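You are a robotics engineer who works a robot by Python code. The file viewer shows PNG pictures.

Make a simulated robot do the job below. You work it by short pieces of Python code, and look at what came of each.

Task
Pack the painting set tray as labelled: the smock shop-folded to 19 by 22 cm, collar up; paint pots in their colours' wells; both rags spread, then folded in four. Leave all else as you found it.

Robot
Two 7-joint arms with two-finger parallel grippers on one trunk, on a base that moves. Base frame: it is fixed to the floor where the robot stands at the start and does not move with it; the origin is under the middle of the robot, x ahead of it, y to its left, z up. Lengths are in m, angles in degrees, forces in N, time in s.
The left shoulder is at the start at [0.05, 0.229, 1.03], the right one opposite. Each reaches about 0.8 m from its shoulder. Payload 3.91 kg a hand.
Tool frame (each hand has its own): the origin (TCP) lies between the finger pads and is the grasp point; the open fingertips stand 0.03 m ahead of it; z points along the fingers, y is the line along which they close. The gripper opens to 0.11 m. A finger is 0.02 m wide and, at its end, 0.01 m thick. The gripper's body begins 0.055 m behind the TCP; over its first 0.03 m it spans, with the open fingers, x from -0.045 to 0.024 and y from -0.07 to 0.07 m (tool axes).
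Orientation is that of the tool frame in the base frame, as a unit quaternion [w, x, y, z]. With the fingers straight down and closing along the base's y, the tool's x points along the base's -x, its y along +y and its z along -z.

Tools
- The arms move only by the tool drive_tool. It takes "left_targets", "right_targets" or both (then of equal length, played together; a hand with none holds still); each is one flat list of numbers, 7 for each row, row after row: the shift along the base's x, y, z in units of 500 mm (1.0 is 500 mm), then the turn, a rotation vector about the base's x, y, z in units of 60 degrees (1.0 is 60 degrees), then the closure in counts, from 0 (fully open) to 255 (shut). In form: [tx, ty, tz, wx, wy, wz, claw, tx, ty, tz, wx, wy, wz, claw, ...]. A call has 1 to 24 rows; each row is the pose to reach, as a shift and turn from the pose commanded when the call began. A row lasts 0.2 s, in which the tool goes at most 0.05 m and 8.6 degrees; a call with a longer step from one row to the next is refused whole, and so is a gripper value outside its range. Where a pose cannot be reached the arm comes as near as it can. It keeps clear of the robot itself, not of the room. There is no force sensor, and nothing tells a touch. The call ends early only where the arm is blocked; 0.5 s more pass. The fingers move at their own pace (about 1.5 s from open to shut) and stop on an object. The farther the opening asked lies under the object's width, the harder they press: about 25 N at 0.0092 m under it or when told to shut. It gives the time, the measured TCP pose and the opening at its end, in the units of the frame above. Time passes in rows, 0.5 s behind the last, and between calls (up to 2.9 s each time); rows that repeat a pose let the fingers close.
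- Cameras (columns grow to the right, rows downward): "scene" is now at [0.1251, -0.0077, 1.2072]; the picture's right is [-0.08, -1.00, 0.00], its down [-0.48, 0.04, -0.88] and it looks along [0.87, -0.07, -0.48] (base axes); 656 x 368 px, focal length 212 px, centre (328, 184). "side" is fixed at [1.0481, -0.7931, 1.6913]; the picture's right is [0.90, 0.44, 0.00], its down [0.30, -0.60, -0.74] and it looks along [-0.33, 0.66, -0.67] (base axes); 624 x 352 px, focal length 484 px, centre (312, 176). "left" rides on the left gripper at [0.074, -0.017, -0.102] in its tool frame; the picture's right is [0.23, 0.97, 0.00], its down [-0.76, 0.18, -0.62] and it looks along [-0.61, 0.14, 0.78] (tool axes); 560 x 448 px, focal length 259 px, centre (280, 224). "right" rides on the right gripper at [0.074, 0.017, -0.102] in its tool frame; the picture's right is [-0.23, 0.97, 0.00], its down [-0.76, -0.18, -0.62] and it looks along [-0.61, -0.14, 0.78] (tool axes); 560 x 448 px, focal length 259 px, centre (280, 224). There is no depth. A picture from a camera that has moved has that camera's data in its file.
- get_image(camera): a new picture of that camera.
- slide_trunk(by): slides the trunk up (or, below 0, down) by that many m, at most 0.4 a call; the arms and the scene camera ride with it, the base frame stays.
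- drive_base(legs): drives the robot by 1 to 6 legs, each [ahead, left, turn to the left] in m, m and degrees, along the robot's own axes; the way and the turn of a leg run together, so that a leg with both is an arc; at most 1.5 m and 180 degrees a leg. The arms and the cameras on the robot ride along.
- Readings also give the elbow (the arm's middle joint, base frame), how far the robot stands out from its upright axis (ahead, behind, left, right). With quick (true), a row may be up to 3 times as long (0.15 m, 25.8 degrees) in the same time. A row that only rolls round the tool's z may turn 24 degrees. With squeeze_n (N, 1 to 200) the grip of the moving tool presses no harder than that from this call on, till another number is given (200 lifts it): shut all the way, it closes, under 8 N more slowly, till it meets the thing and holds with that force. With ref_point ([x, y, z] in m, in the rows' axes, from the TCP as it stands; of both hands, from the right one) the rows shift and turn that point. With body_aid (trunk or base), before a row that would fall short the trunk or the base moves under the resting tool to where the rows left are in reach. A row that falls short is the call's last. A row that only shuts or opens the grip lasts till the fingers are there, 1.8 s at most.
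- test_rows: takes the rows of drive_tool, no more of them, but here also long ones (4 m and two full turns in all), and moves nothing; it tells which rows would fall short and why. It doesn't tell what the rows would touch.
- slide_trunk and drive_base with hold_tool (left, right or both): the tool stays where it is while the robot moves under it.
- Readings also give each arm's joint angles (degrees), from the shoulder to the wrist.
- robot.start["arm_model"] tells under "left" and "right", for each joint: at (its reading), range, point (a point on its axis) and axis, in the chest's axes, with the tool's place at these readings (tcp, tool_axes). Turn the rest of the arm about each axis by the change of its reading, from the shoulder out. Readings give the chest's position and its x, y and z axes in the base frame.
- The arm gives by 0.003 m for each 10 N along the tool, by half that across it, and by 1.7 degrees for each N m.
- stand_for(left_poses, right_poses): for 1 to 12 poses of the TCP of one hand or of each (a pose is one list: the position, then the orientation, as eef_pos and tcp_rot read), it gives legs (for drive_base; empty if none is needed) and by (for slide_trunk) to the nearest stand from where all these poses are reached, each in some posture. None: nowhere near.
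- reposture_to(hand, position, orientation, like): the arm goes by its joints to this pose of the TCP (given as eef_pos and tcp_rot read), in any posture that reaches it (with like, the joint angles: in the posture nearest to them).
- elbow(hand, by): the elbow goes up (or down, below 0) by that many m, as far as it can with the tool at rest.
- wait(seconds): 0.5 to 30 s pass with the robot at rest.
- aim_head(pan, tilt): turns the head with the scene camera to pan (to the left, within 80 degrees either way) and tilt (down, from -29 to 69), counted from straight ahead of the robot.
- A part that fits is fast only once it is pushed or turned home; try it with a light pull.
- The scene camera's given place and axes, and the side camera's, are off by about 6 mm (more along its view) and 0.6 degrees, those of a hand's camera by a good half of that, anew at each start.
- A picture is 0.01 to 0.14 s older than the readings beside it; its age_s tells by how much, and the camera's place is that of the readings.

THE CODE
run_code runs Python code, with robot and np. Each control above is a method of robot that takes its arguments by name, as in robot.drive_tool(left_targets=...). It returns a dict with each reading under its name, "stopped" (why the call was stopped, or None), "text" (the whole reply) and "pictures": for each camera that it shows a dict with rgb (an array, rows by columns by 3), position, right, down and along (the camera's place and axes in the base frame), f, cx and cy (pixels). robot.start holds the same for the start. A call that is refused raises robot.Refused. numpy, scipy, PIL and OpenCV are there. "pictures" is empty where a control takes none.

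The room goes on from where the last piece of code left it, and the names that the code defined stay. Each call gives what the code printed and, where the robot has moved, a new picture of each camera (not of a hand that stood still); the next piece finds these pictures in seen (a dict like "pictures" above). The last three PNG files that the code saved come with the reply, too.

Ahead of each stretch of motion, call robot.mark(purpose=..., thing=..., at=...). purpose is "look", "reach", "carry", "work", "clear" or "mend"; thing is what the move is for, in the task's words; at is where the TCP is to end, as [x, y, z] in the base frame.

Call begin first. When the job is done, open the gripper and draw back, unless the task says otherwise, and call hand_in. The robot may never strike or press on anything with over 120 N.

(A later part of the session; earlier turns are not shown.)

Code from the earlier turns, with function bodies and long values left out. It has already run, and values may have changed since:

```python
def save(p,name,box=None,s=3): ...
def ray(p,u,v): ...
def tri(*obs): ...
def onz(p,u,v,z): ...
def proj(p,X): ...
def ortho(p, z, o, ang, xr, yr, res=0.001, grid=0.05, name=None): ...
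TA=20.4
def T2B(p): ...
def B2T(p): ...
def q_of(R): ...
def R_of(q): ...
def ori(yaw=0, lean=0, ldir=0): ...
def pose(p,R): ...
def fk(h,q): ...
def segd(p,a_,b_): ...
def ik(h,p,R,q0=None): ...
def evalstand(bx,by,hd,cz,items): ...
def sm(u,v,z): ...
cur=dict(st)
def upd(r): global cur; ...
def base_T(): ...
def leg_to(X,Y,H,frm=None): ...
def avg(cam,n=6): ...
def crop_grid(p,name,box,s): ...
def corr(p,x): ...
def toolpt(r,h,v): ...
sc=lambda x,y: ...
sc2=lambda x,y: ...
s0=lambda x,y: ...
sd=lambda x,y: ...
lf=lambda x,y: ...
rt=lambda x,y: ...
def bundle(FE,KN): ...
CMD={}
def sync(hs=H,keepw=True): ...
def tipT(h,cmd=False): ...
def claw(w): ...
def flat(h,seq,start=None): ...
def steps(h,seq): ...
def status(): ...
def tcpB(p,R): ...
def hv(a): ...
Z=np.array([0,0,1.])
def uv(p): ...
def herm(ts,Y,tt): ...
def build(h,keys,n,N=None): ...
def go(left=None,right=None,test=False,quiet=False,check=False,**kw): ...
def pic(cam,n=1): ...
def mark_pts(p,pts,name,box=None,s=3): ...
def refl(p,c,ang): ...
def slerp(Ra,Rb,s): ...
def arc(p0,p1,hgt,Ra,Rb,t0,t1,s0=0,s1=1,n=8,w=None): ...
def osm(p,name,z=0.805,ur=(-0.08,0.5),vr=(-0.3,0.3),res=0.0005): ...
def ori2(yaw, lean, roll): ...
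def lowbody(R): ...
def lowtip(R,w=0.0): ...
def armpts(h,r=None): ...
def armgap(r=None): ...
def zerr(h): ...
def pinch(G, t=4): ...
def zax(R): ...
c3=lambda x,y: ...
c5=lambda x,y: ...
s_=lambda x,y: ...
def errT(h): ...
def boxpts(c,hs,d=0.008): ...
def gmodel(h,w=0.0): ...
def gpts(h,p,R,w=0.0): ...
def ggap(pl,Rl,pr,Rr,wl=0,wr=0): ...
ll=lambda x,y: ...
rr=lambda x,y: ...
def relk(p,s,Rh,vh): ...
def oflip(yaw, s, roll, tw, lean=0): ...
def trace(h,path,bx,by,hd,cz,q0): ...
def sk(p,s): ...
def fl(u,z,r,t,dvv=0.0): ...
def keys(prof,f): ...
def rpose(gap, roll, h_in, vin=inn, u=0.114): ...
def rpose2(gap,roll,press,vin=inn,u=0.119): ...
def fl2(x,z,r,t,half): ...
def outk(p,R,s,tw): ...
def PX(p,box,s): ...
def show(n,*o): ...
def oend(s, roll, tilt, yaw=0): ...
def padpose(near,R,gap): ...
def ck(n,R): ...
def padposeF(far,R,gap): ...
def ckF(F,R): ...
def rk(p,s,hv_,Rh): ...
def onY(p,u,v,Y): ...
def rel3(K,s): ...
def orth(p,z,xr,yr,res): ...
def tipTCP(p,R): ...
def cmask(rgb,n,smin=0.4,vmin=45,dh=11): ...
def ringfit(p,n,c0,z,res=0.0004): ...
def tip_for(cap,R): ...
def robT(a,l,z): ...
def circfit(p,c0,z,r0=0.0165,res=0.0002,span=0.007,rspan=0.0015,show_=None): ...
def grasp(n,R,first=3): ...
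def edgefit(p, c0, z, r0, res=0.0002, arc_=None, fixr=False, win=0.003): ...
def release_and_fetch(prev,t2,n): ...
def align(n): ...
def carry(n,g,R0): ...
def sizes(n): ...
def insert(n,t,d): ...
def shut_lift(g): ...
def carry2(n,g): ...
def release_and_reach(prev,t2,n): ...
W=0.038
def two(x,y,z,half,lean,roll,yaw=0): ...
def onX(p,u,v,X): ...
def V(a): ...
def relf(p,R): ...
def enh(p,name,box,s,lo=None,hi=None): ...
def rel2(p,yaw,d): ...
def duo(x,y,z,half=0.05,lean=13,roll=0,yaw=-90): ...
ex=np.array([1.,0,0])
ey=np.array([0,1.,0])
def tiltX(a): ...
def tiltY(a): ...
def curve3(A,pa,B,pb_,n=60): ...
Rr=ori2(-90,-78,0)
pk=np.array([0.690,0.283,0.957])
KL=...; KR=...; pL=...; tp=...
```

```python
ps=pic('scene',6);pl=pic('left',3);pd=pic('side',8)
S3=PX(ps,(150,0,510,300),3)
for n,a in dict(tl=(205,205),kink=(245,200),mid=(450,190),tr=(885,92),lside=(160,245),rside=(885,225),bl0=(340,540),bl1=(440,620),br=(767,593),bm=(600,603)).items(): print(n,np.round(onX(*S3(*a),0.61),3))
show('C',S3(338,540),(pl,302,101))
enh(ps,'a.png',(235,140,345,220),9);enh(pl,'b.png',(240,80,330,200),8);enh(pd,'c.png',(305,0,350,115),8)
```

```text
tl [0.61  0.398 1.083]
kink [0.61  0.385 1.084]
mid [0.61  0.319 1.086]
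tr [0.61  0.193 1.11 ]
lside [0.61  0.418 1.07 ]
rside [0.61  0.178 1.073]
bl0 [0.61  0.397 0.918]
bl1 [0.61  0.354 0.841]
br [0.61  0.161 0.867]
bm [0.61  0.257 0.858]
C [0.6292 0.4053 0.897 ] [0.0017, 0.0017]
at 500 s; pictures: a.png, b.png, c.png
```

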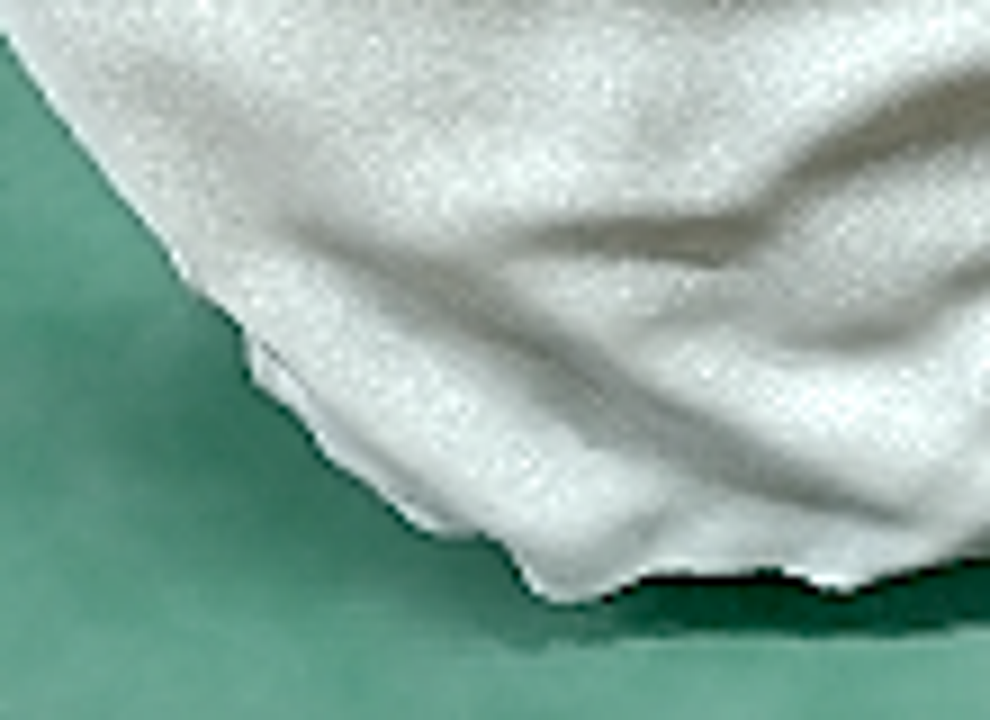

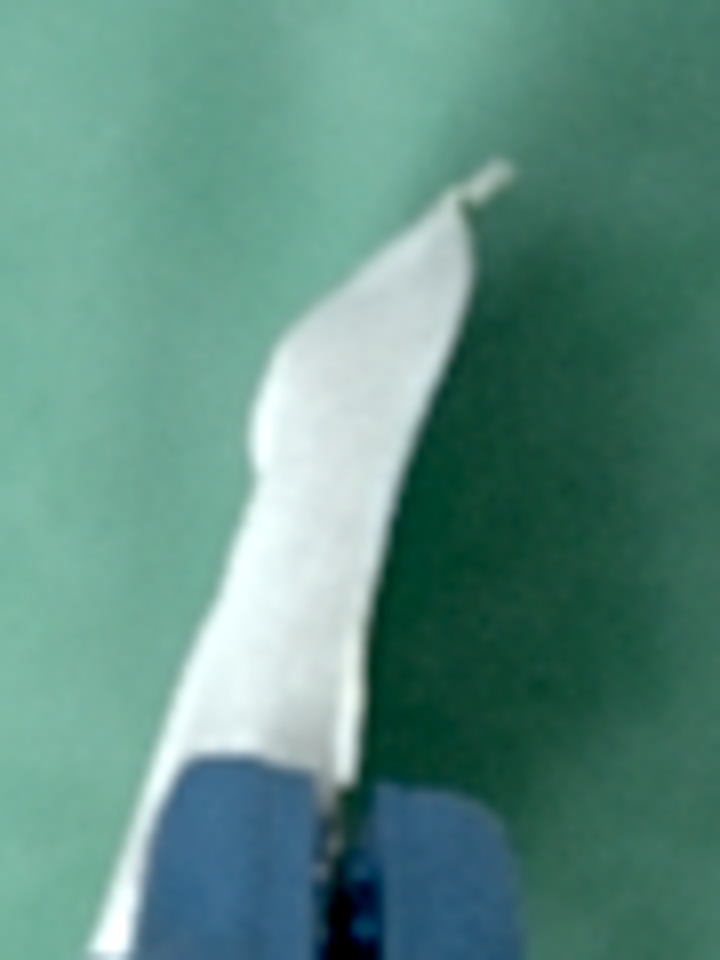

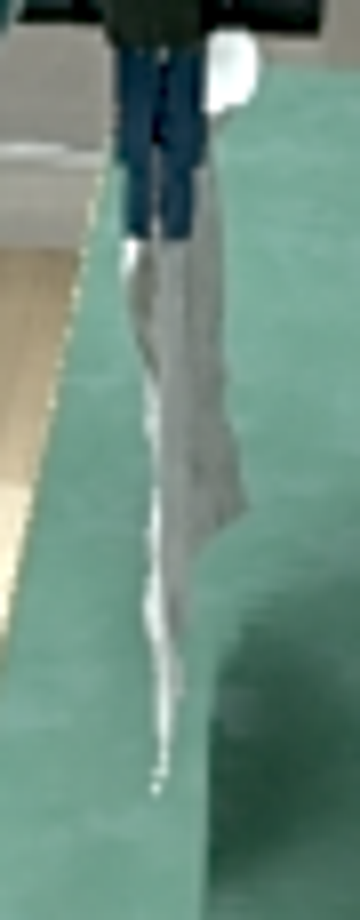

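```python
def pr2(x,z,phi,roll,y=0.293,half=0.116,dd=0.024):
    a=np.radians(phi)
    return (np.array([x,y+half,z]),ori2(-90,3,roll)),(np.array([x+dd*np.cos(a),y-half,z+0.004-dd*np.sin(a)]),ori2(-90,-3,roll))
prof=[(4,0.72,1.08,90,8),(10,0.895,1.068,90,18),(12,0.885,1.045,88,20),(14,0.85,1.015,80,22),(17,0.79,0.96,70,22),(20,0.725,0.895,55,18),(23,0.665,0.84,30,11),(26,0.618,0.814,5,5)]
KL,KR=keys(prof,pr2)
robot.mark(purpose='mend',thing='white rag',at=tcpB(KL[-1][1],KL[-1][2]))
go(KL,KR,check=True)
ps=pic('scene',4);ortho(ps,0.803,(0,0),TA,(0.55,0.95),(0.08,0.52),0.0005,0.05,'b.png');
save(pic('left',2),'a.png',None,1.6);save(pic('right',2),'c.png',None,1.6)
```

```text
rows 26
left tip [0.6174 0.4094 0.8144] err [-0.0006  0.0005  0.0004] 0.2 w 0.0027 [127.3, 33.5, -127.7, 131.0, 100.3, -56.4, -4.4] elb z 1.1779
right tip [0.6414 0.1773 0.8158] err [-0.0004  0.0004 -0.0001] 0.2 w 0.002 [111.8, 39.3, -111.7, 125.9, -85.2, 70.9, -6.7] elb z 1.113
at 507 s; pictures: scene, right, left, side, b.png, a.png, c.png
```

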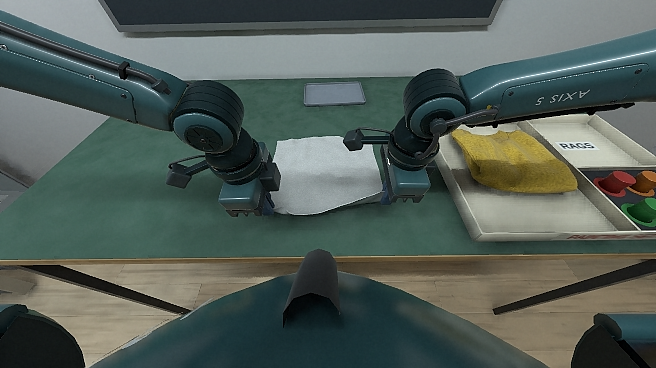

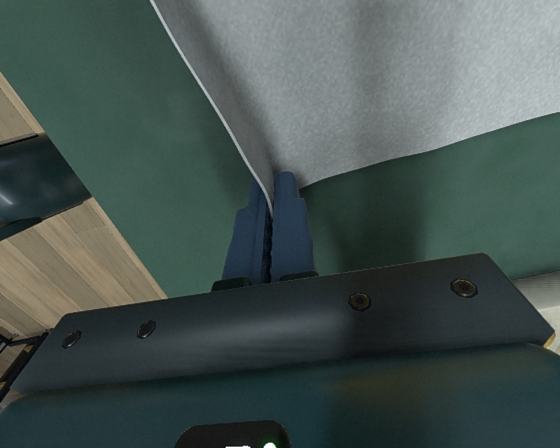

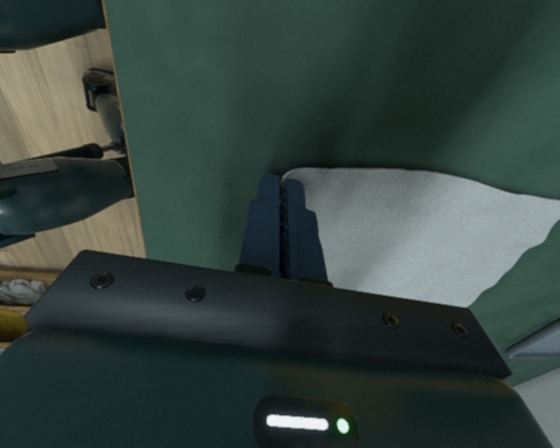

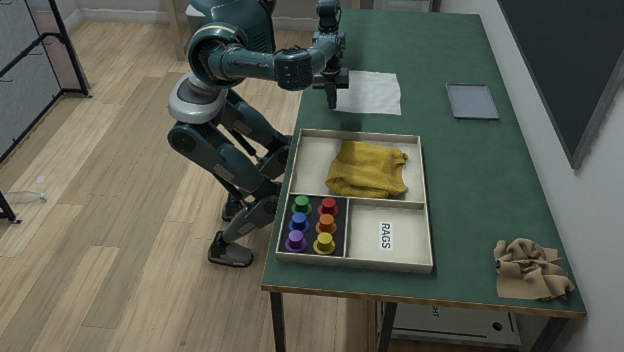

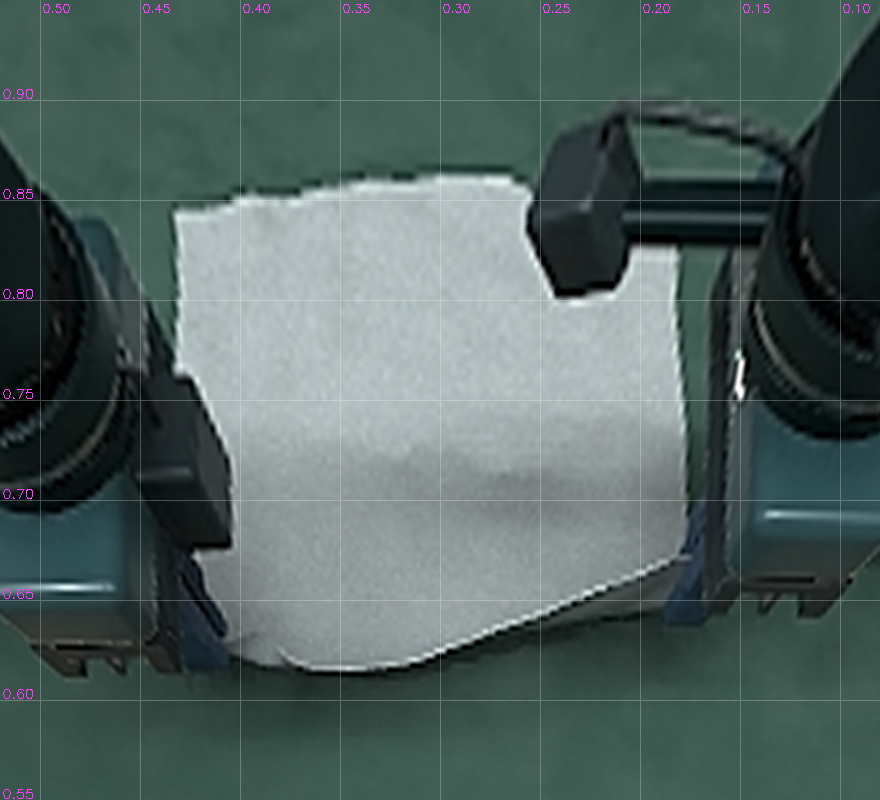

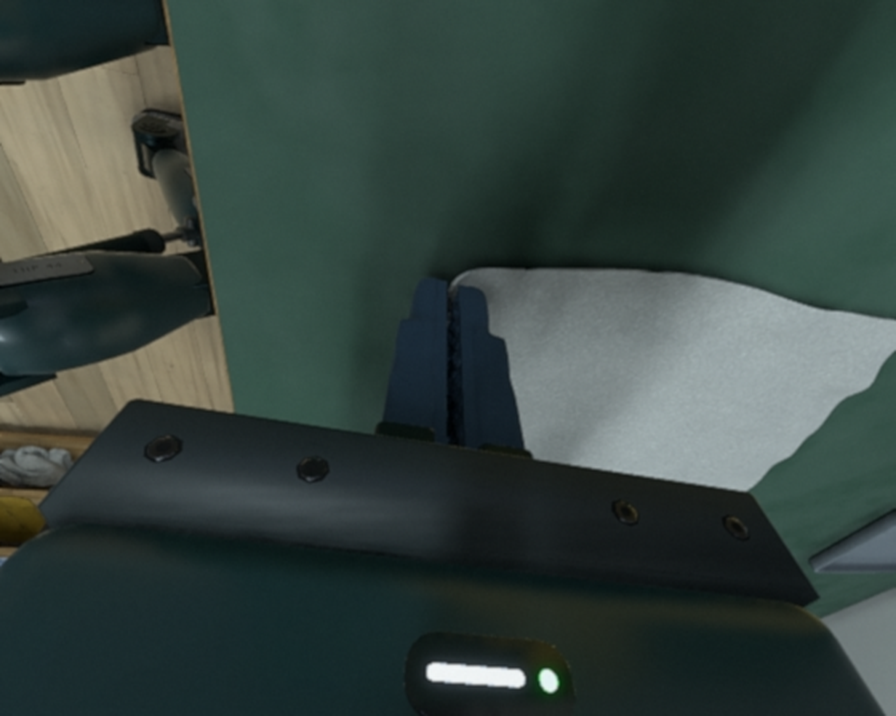

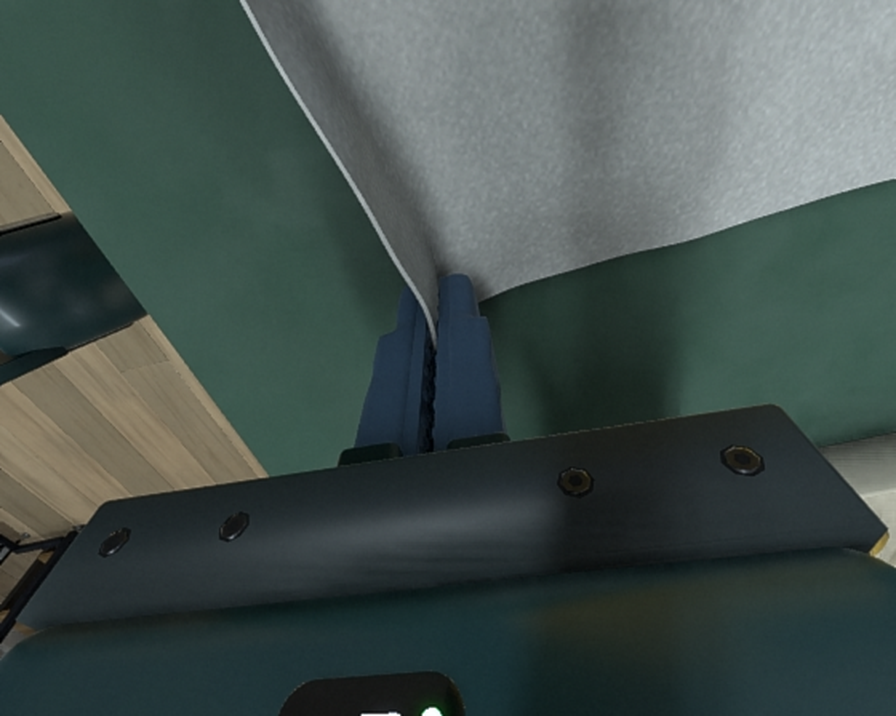

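```python
pd=pic('side',8);enh(pd,'c.png',(325,60,410,125),11)
print(np.round(B2T(onz(pd,401,114,0.802)),4),np.round(B2T(onz(pd,396,73,0.802)),4))
a0=tipT('left',1);b0=tipT('right',1)
a1=np.array([0.838,0.421,0.811]);b1=np.array([0.832,0.188,0.815])
Ra1=ori2(-88,2,-15);Rb1=ori2(-88,-2,-15)
KL=arc(a0,a1,0.088,CMD['left'][1],Ra1,0,11,0,0.85,n=8,w=0.0);KR=arc(b0,b1,0.075,CMD['right'][1],Rb1,0,11,0,0.85,n=8,w=0.0)
robot.mark(purpose='work',thing='white rag',at=tcpB(a1,Ra1))
go(KL+[(14,a1,Ra1,0.0),(17,a1+ex*0.03,ori2(-88,0,-4),0.0)],KR+[(14,b1,Rb1,0.0),(17,b1+ex*0.045,ori2(-88,0,-4),0.0)],test=True) and go(KL,KR)
pl=pic('left',3);pr=pic('right',3)
ortho(pl,0.801,(0,0),TA,(0.70,0.90),(0.30,0.48),0.00025,0.02,'a.png');ortho(pr,0.803,(0,0),TA,(0.70,0.90),(0.12,0.30),0.00025,0.02,'b.png');
```

```text
[0.8596 0.1811 0.802 ] [0.8497 0.4349 0.802 ]
rows 17 every row is in reach
rows 11
left tip [0.8252 0.4203 0.8514] err [-0.0009  0.0001  0.0003] 0.3 w 0.0027 [107.8, 15.6, -119.0, 58.0, 126.7, -88.1, -53.7] elb z 1.1089
right tip [0.8212 0.1872 0.849 ] err [-0.0005 -0.0002 -0.0001] 0.3 w 0.002 [102.0, 15.0, -106.6, 57.5, -63.9, 93.2, -51.7] elb z 1.084
at 509 s; pictures: scene, right, left, side, c.png, a.png, b.png
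```

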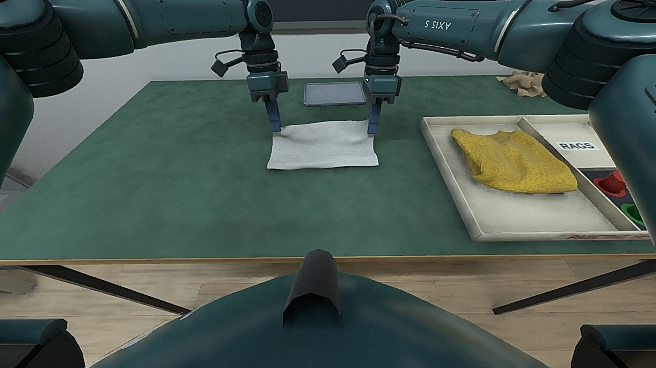

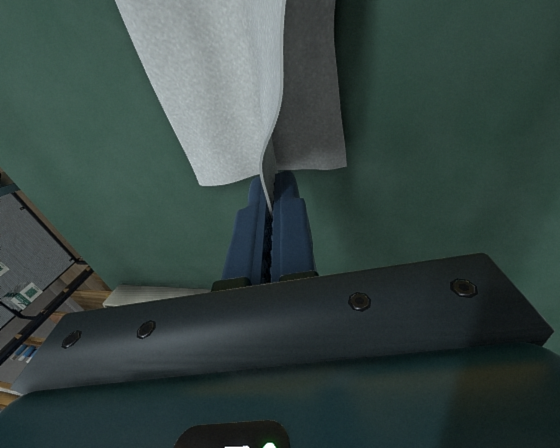

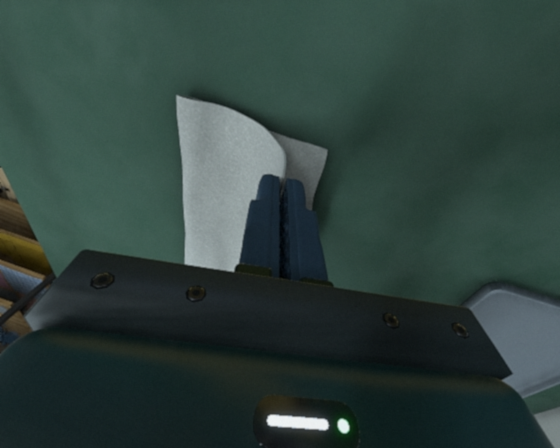

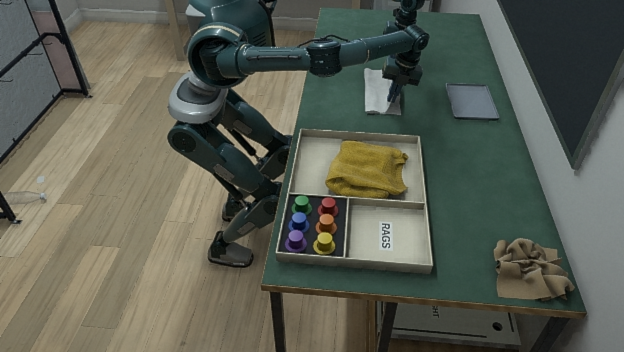

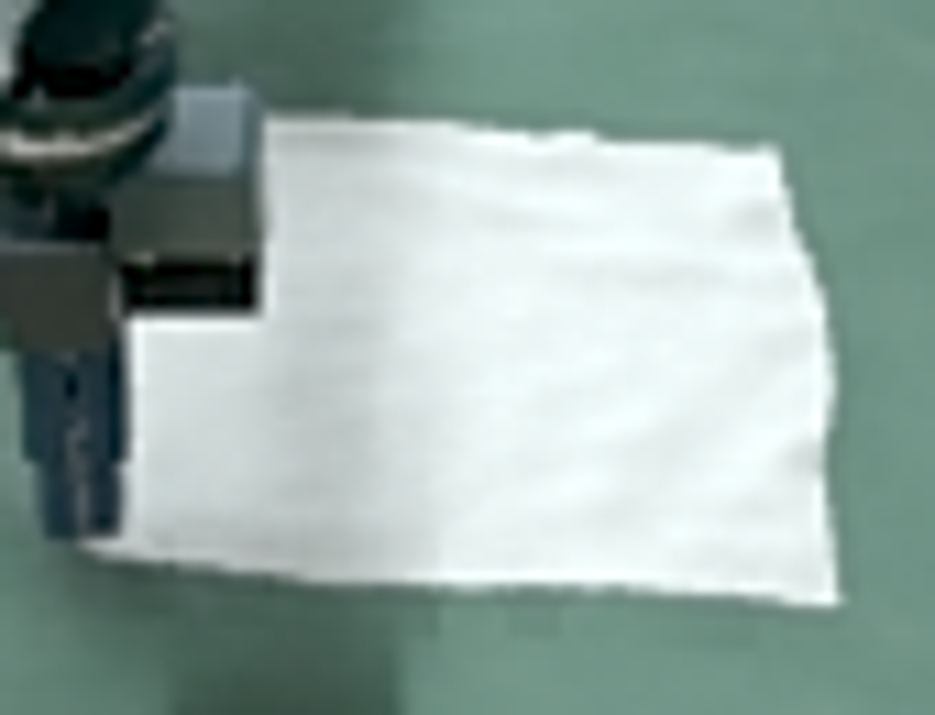

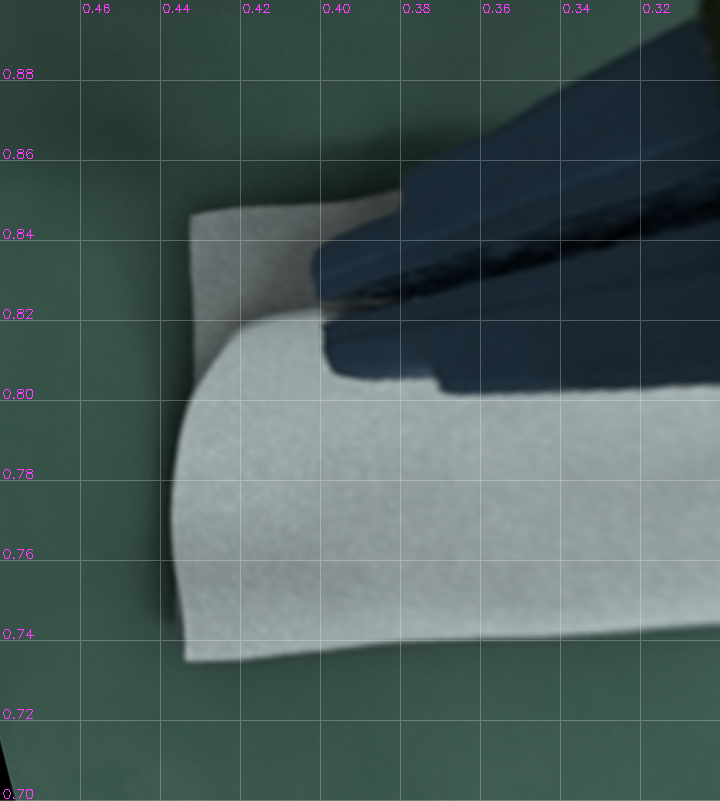

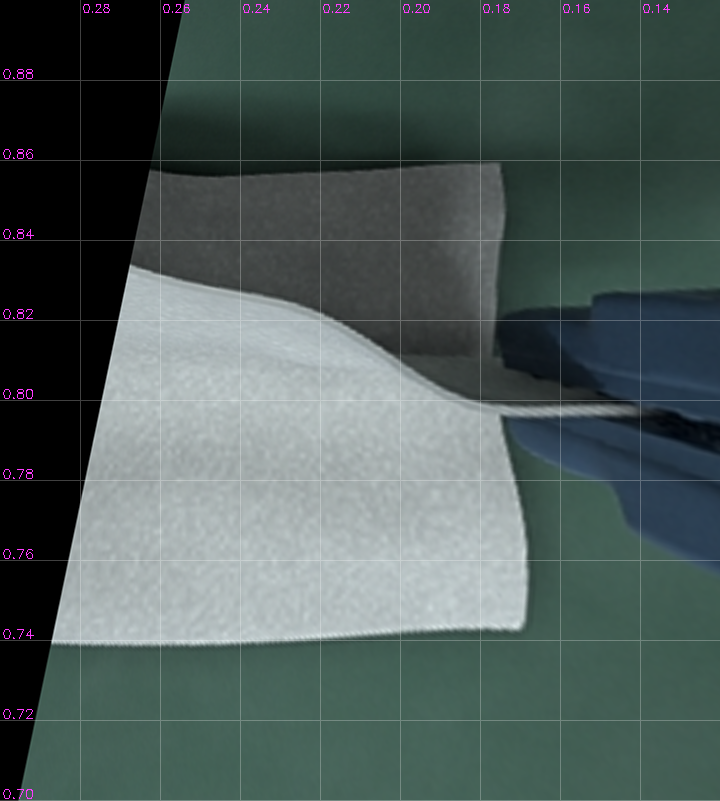

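```python
a1=np.array([0.837,0.420,0.810]);b1=np.array([0.832,0.182,0.815])
def rel1(p,L,lean,sg=1,yaw=-88):
    e=np.array([np.cos(np.radians(yaw+90)),np.sin(np.radians(yaw+90)),0])*sg
    return [(1,p+e*0.002,ori2(yaw,lean,-sg*14),0.0),(3,p+e*0.013+Z*0.001,ori2(yaw,lean,-sg*10),0.022),(5,p+e*(0.013+L)+Z*0.002,ori2(yaw,lean,-sg*3),0.026)]
robot.mark(purpose='work',thing='white rag',at=tcpB(a1,Ra1))
go([(3,a1,Ra1,0.0)],[(3,b1,Rb1,0.0)],quiet=True)
robot.mark(purpose='clear',thing='white rag',at=tcpB(a1+np.array([0.01,0,0.06]),ori2(-95,0,2)))
KL=rel1(a1,0.012,2)+[(8,a1+np.array([0.015,0,0.06]),ori2(-100,0,2),0.034)]
KR=rel1(b1,0.028,-2)+[(8,b1+np.array([0.025,0,0.06]),ori2(-100,0,2),0.034)]
go(KL,KR,check=True)
pl=pic('left',3);pr=pic('right',3);ps=pic('scene',4)
ortho(pl,0.803,(0,0),TA,(0.70,0.90),(0.30,0.48),0.00025,0.02,'a.png');ortho(pr,0.806,(0,0),TA,(0.70,0.90),(0.12,0.30),0.00025,0.02,'b.png');
ortho(ps,0.803,(0,0),TA,(0.65,0.95),(0.08,0.52),0.0005,0.05,'c.png');
```

```text
rows 8
left tip [0.8513 0.4205 0.8702] err [-0.0008  0.0007  0.0002] 0.3 w 0.0343 [113.3, 18.2, -120.0, 67.4, 118.4, -77.6, -59.4] elb z 1.1351
right tip [0.8569 0.1817 0.8748] err [-0.0001 -0.0004 -0.0002] 0.2 w 0.034 [107.9, 16.8, -109.8, 63.5, -69.8, 84.0, -37.0] elb z 1.1121
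at 513 s; pictures: scene, right, left, side, a.png, b.png, c.png
```

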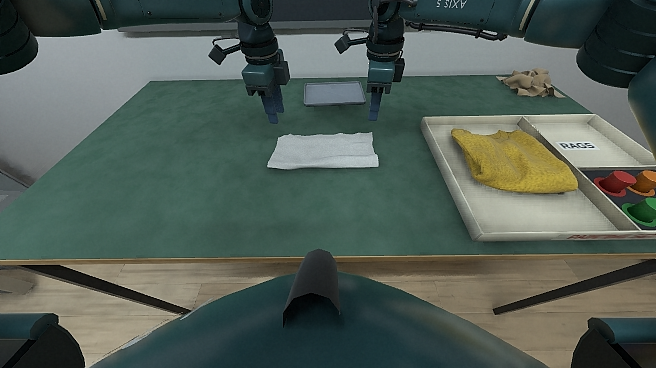

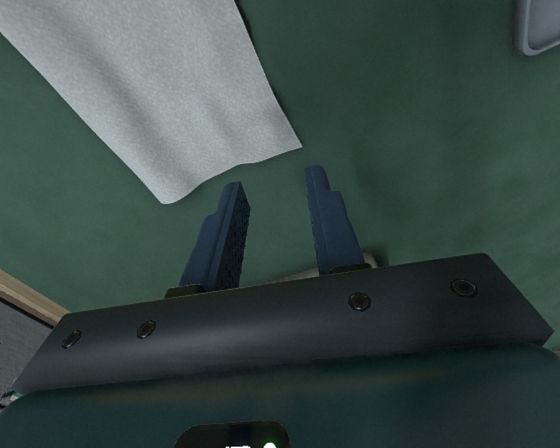

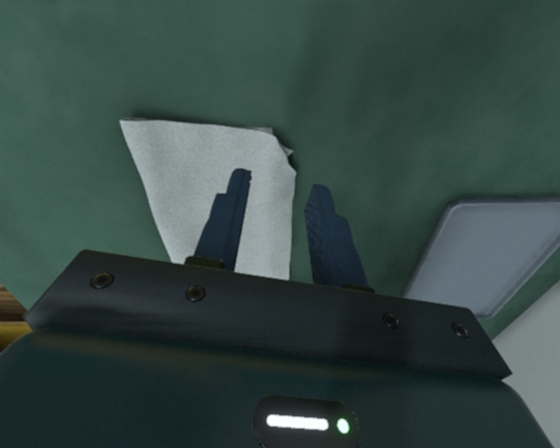

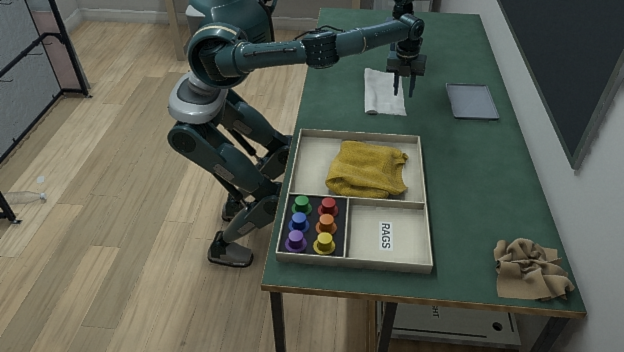

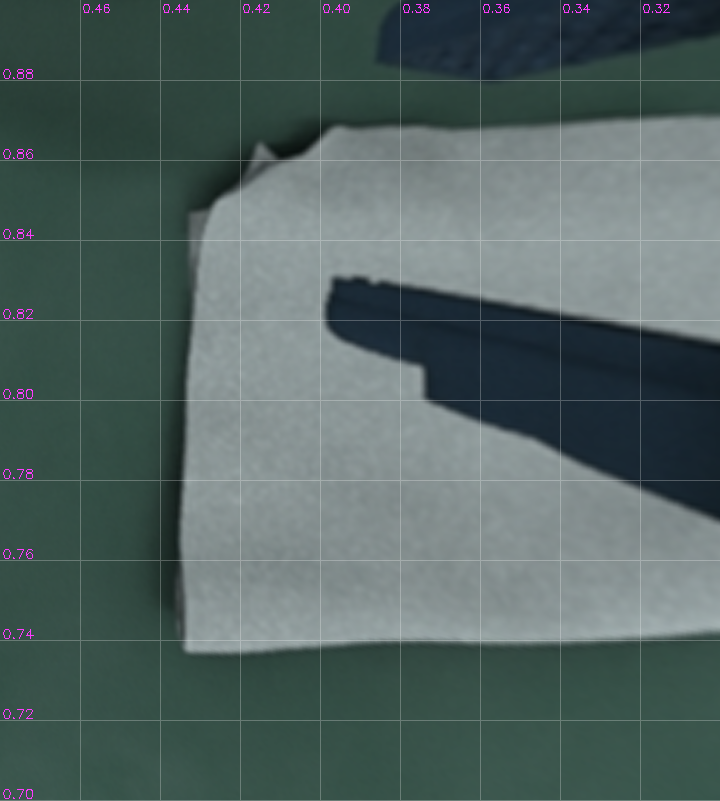

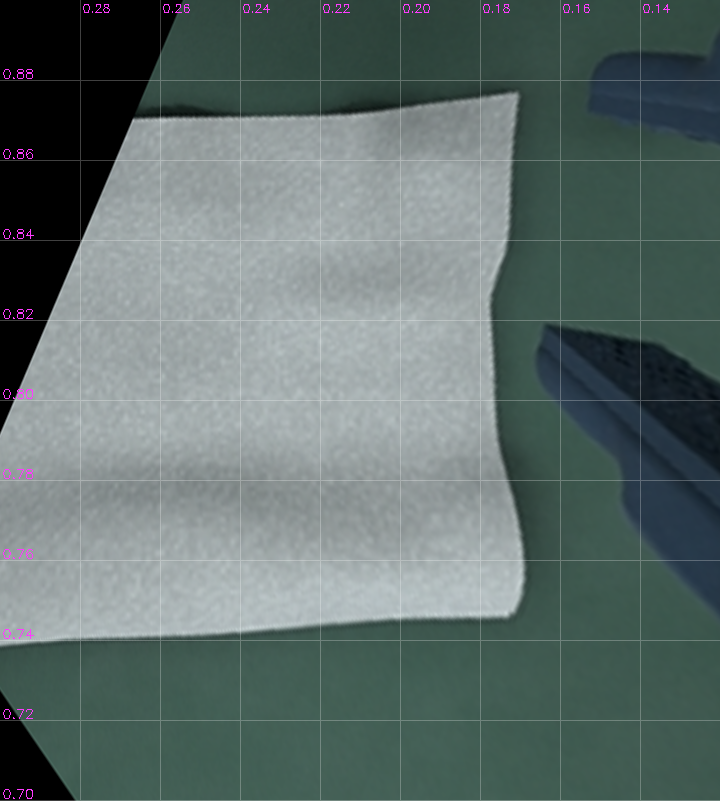

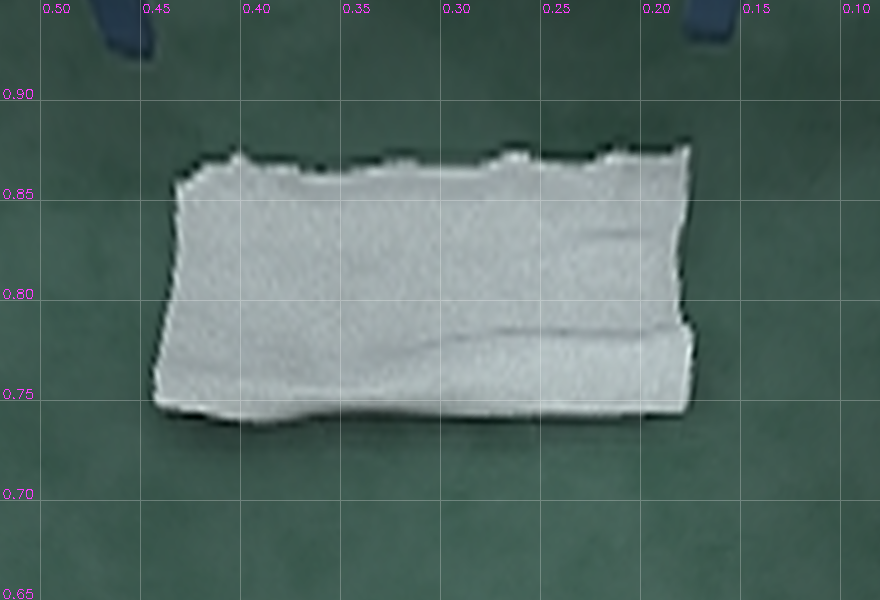

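```python
Rl=ori2(0,25,5);Rr=ori2(0,-7,5)
gl=np.array([0.757,0.178,0.802]);gr=np.array([0.843,0.177,0.8045])
print(ggap(gl,Rl,gr,Rr,W,W))
up=np.array([0,0,0.045])
KL=[(6,np.array([0.77,0.33,0.885]),ori2(-50,16,6),W),(13,gl+up+np.array([-0.008,0,0]),Rl,W)]
KR=[(6,np.array([0.865,0.165,0.875]),ori2(-50,-6,2),W),(13,gr+up,Rr,W)]
def gaps(KL,KR,w=0.04):
    n=int(max(KL[-1][0],KR[-1][0]));SL=build('left',KL,n);SR=build('right',KR,n)
    print([(round(float(np.linalg.norm(tp(a)-tp(b))),3),round(float(ggap(tp(a),a[1],tp(b),b[1],w,w)),3)) for a,b in zip(SL,SR)])
gaps(KL,KR)
go(KL,KR,test=True)
```

```text
0.015120944352271418
[(0.234, 0.091), (0.227, 0.094), (0.22, 0.096), (0.211, 0.096), (0.202, 0.093), (0.191, 0.086), (0.175, 0.074), (0.155, 0.059), (0.135, 0.045), (0.117, 0.034), (0.105, 0.028), (0.097, 0.024), (0.094, 0.022)]
rows 16 every row is in reach
at 513 s; pictures: scene, side
```

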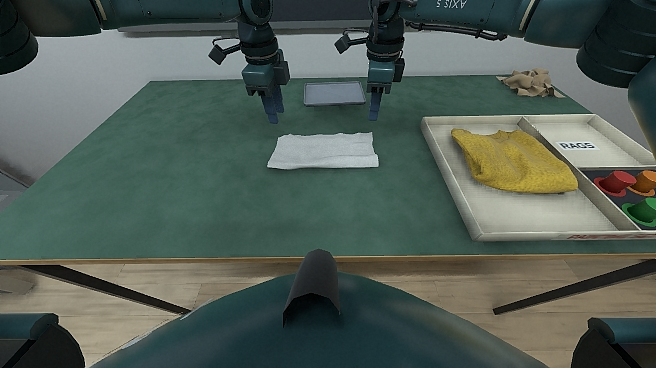

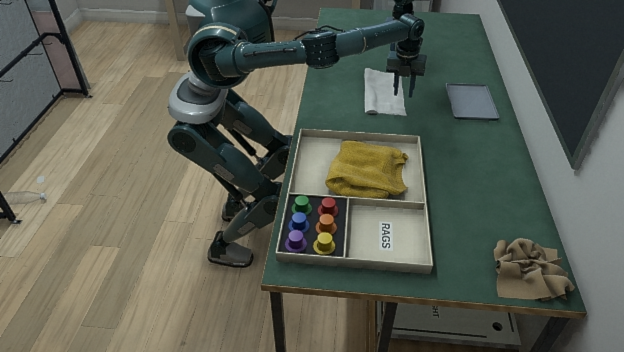

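```python
Rl=ori2(0,26,5);Rr=ori2(0,-9,5)
print(ggap(gl,Rl,gr,Rr,W,W))
KL[-1]=(13,gl+up+np.array([-0.008,0,0]),Rl,W);KR[-1]=(13,gr+up,Rr,W)
robot.mark(purpose='reach',thing='white rag',at=tcpB(gr,Rr))
go(KL,KR,check=True)
pl=pic('left',3);pr=pic('right',3)
ortho(pl,0.803,(0,0),TA,(0.70,0.90),(0.10,0.28),0.00025,0.02,'a.png');ortho(pr,0.806,(0,0),TA,(0.70,0.90),(0.10,0.28),0.00025,0.02,'b.png');
enh(pic('side',4),'c.png',(300,20,450,140),7)
```

```text
0.02270310824168787
rows 16
left tip [0.7477 0.1778 0.8467] err [-0.0014 -0.0001 -0.0004] 0.3 w 0.0372 [122.2, -15.5, -120.1, 82.4, 101.5, -64.1, 91.2] elb z 1.1741
right tip [0.8429 0.1773 0.8504] err [0.0001 0.0002 0.0009] 0.4 w 0.038 [98.1, 17.0, -98.5, 54.7, -70.5, 93.7, -143.3] elb z 1.066
at 516 s; pictures: scene, right, left, side, a.png, b.png, c.png
```

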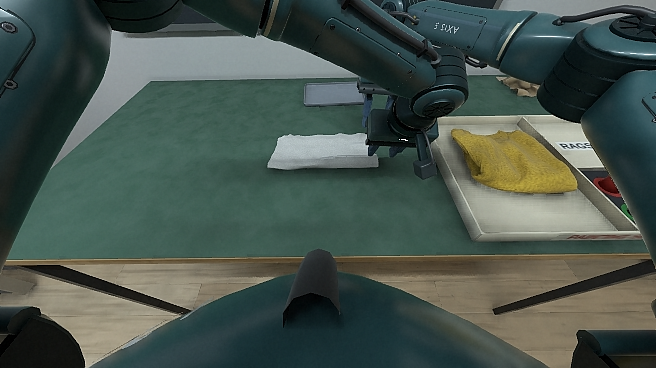

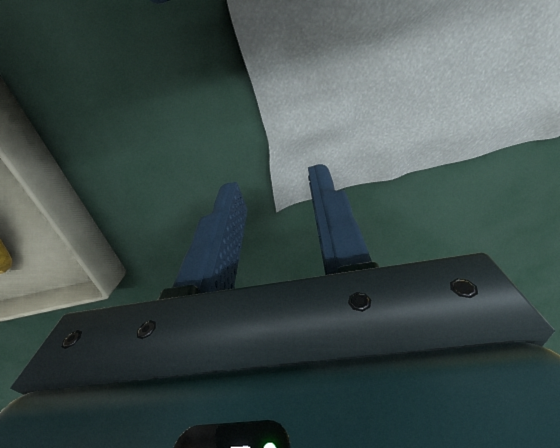

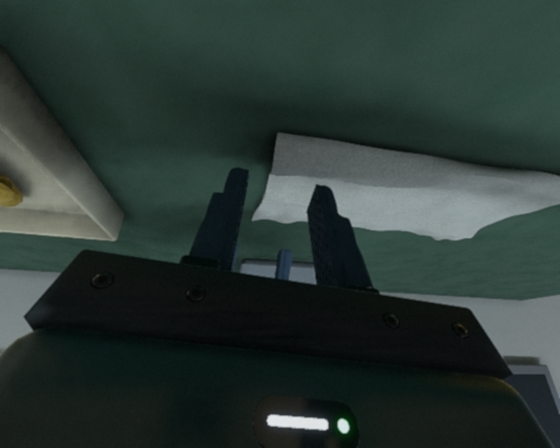

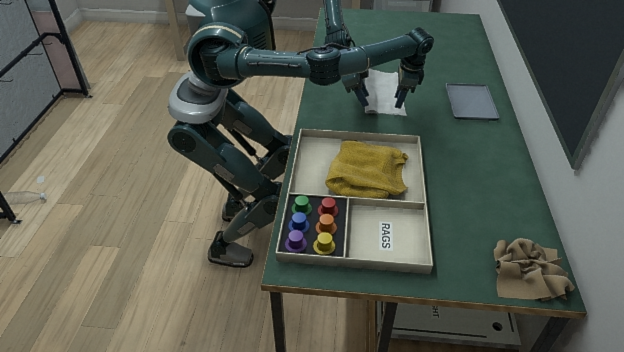

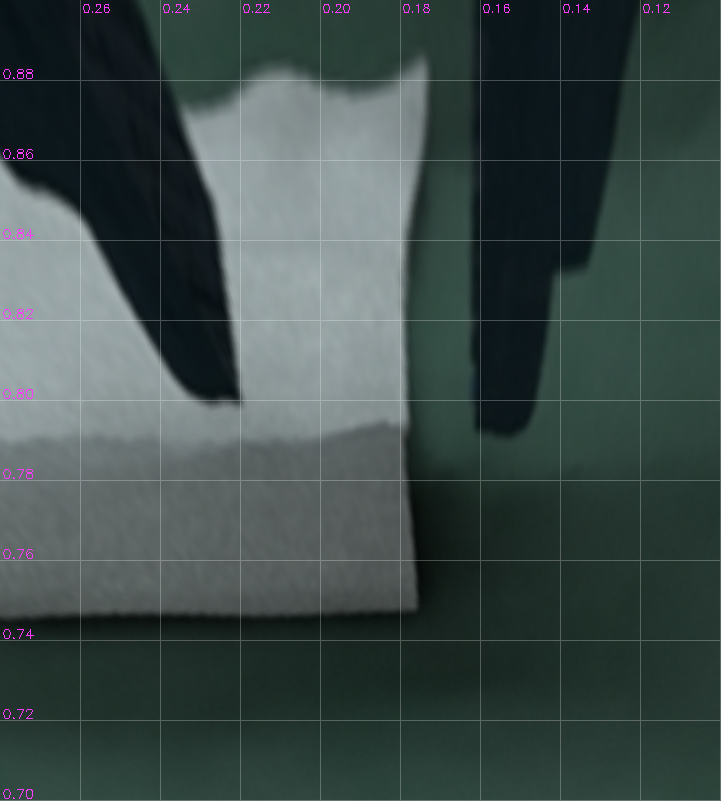

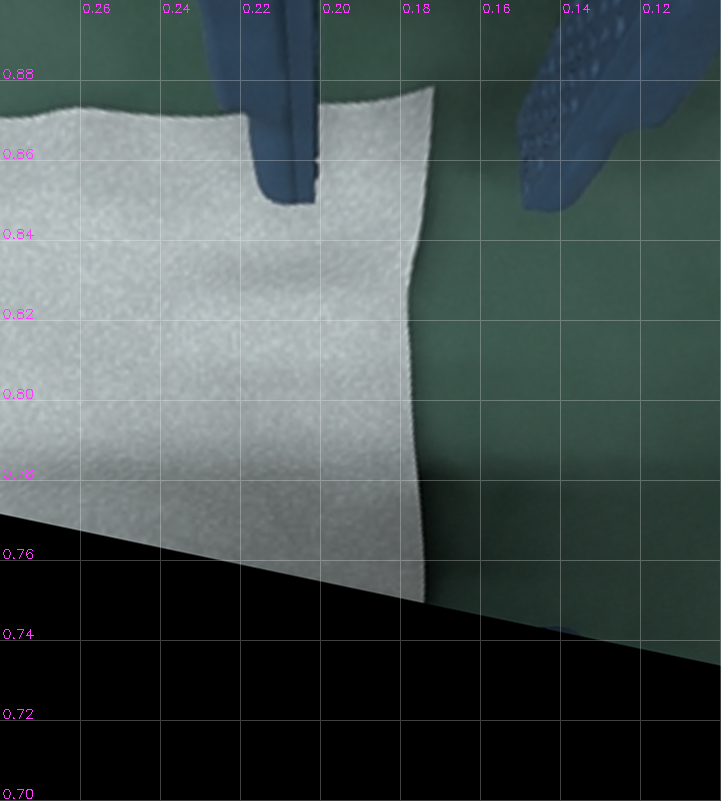

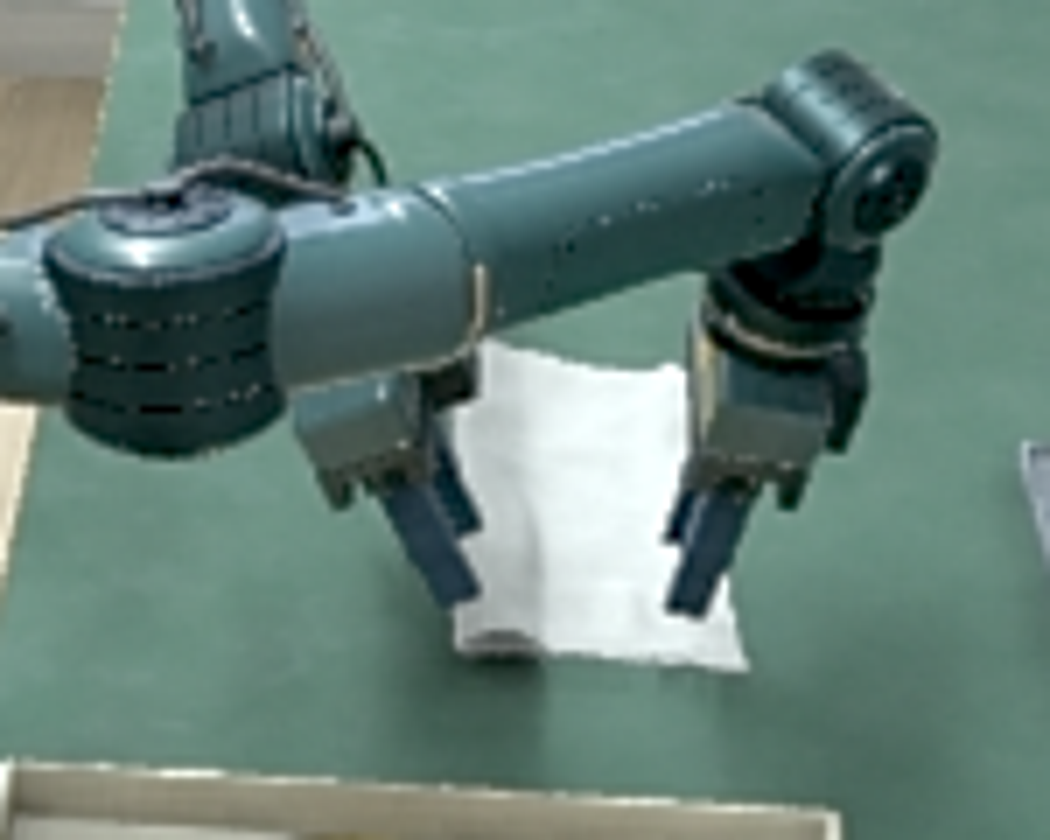

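```python
gl=np.array([0.760,0.182,0.8028]);gr=np.array([0.8455,0.180,0.805])
print(ggap(gl,Rl,gr,Rr,W,W))
robot.mark(purpose='reach',thing='white rag',at=tcpB(gr,Rr))
go([(3,gl+Z*0.008,Rl,W),(5,gl,Rl,W)],[(3,gr+Z*0.008,Rr,W),(5,gr,Rr,W)],check=True)
print(zerr('left'),zerr('right'))
enh(pic('left',2),'a.png',(180,90,380,290),4);enh(pic('right',2),'b.png',(180,70,380,270),4)
```

```text
0.02216383448189113
rows 5
left tip [0.7594 0.1822 0.8055] err [-0.0007  0.0003  0.0026] 0.3 w 0.0372 [110.5, -12.8, -116.5, 80.8, 88.6, -68.6, 93.1] elb z 1.121
right tip [0.8452 0.18   0.8071] err [-0.0003  0.0001  0.0021] 0.2 w 0.0377 [94.3, 16.3, -99.8, 54.2, -72.3, 89.7, -143.7] elb z 1.0439
0.00263878409201046 0.002082103351962794
at 518 s; pictures: scene, right, left, side, a.png, b.png
```

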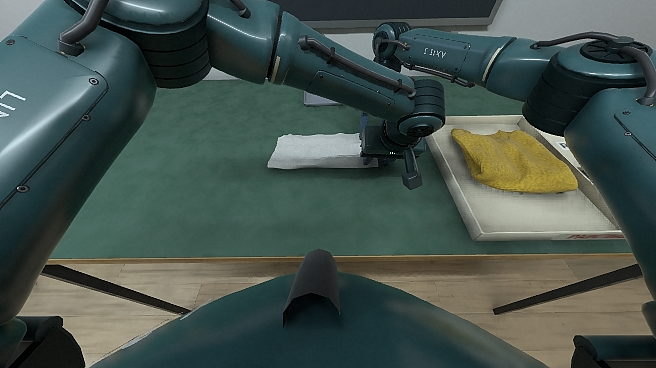

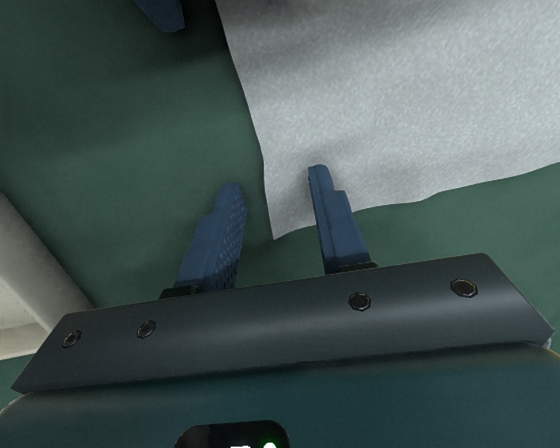

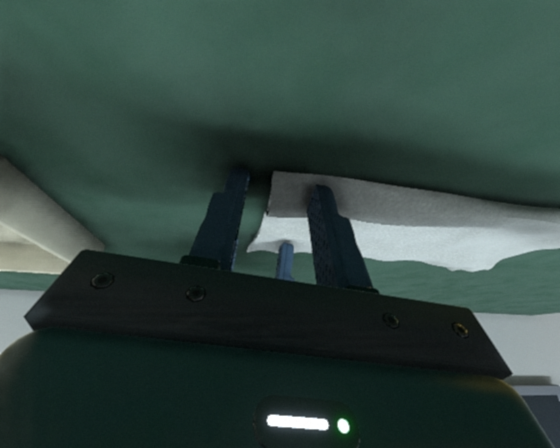

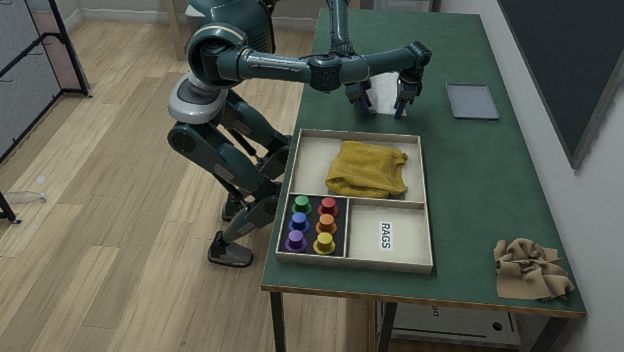

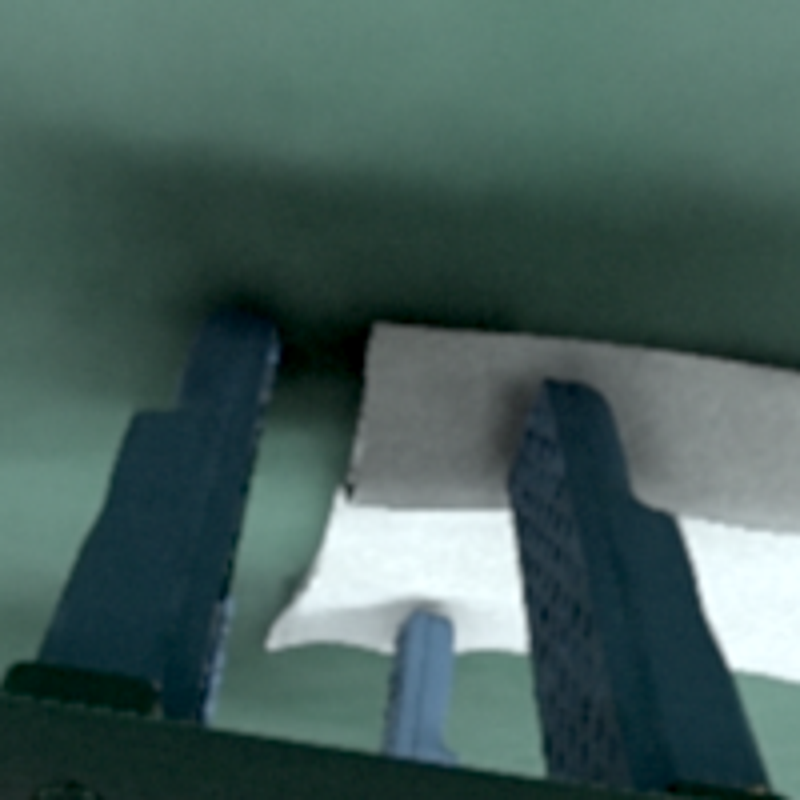

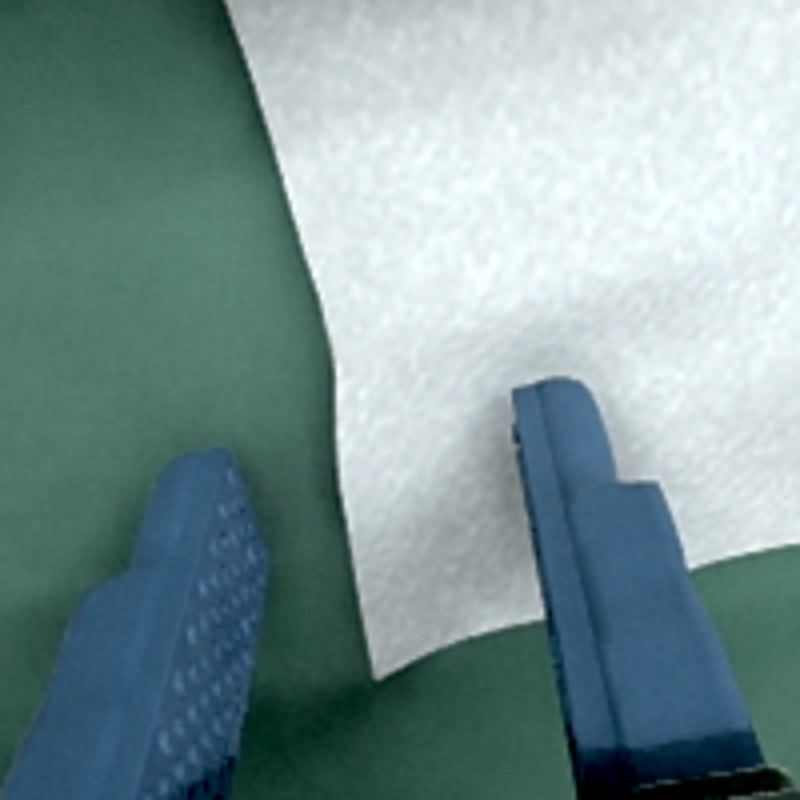

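```python
sh=ey*0.017
def cl2(p,dz=0.0014): return [(1,p+sh/3-Z*dz*0.4,None,W*0.8),(4,p+sh-Z*dz,None,0.0),(5,None,None,0.0)]
go(cl2(gl,0.001),cl2(gr))
enh(pic('left',3),'a.png',(200,110,360,270),6);enh(pic('right',3),'b.png',(170,0,400,270),4)
enh(pic('side',8),'c.png',(340,70,430,130),11)
```

```text
rows 5
left tip [0.7589 0.1986 0.8039] err [-0.0013 -0.0003  0.002 ] 0.3 w 0.003 [111.0, -9.9, -116.9, 84.7, 87.3, -68.0, 94.2] elb z 1.125
right tip [0.8458 0.1953 0.8073] err [ 0.0002 -0.0015  0.0037] 0.3 w 0.0065 [94.1, 13.9, -99.6, 52.5, -72.3, 89.8, -142.8] elb z 1.0428
at 519 s; pictures: scene, right, left, side, a.png, b.png, c.png
```

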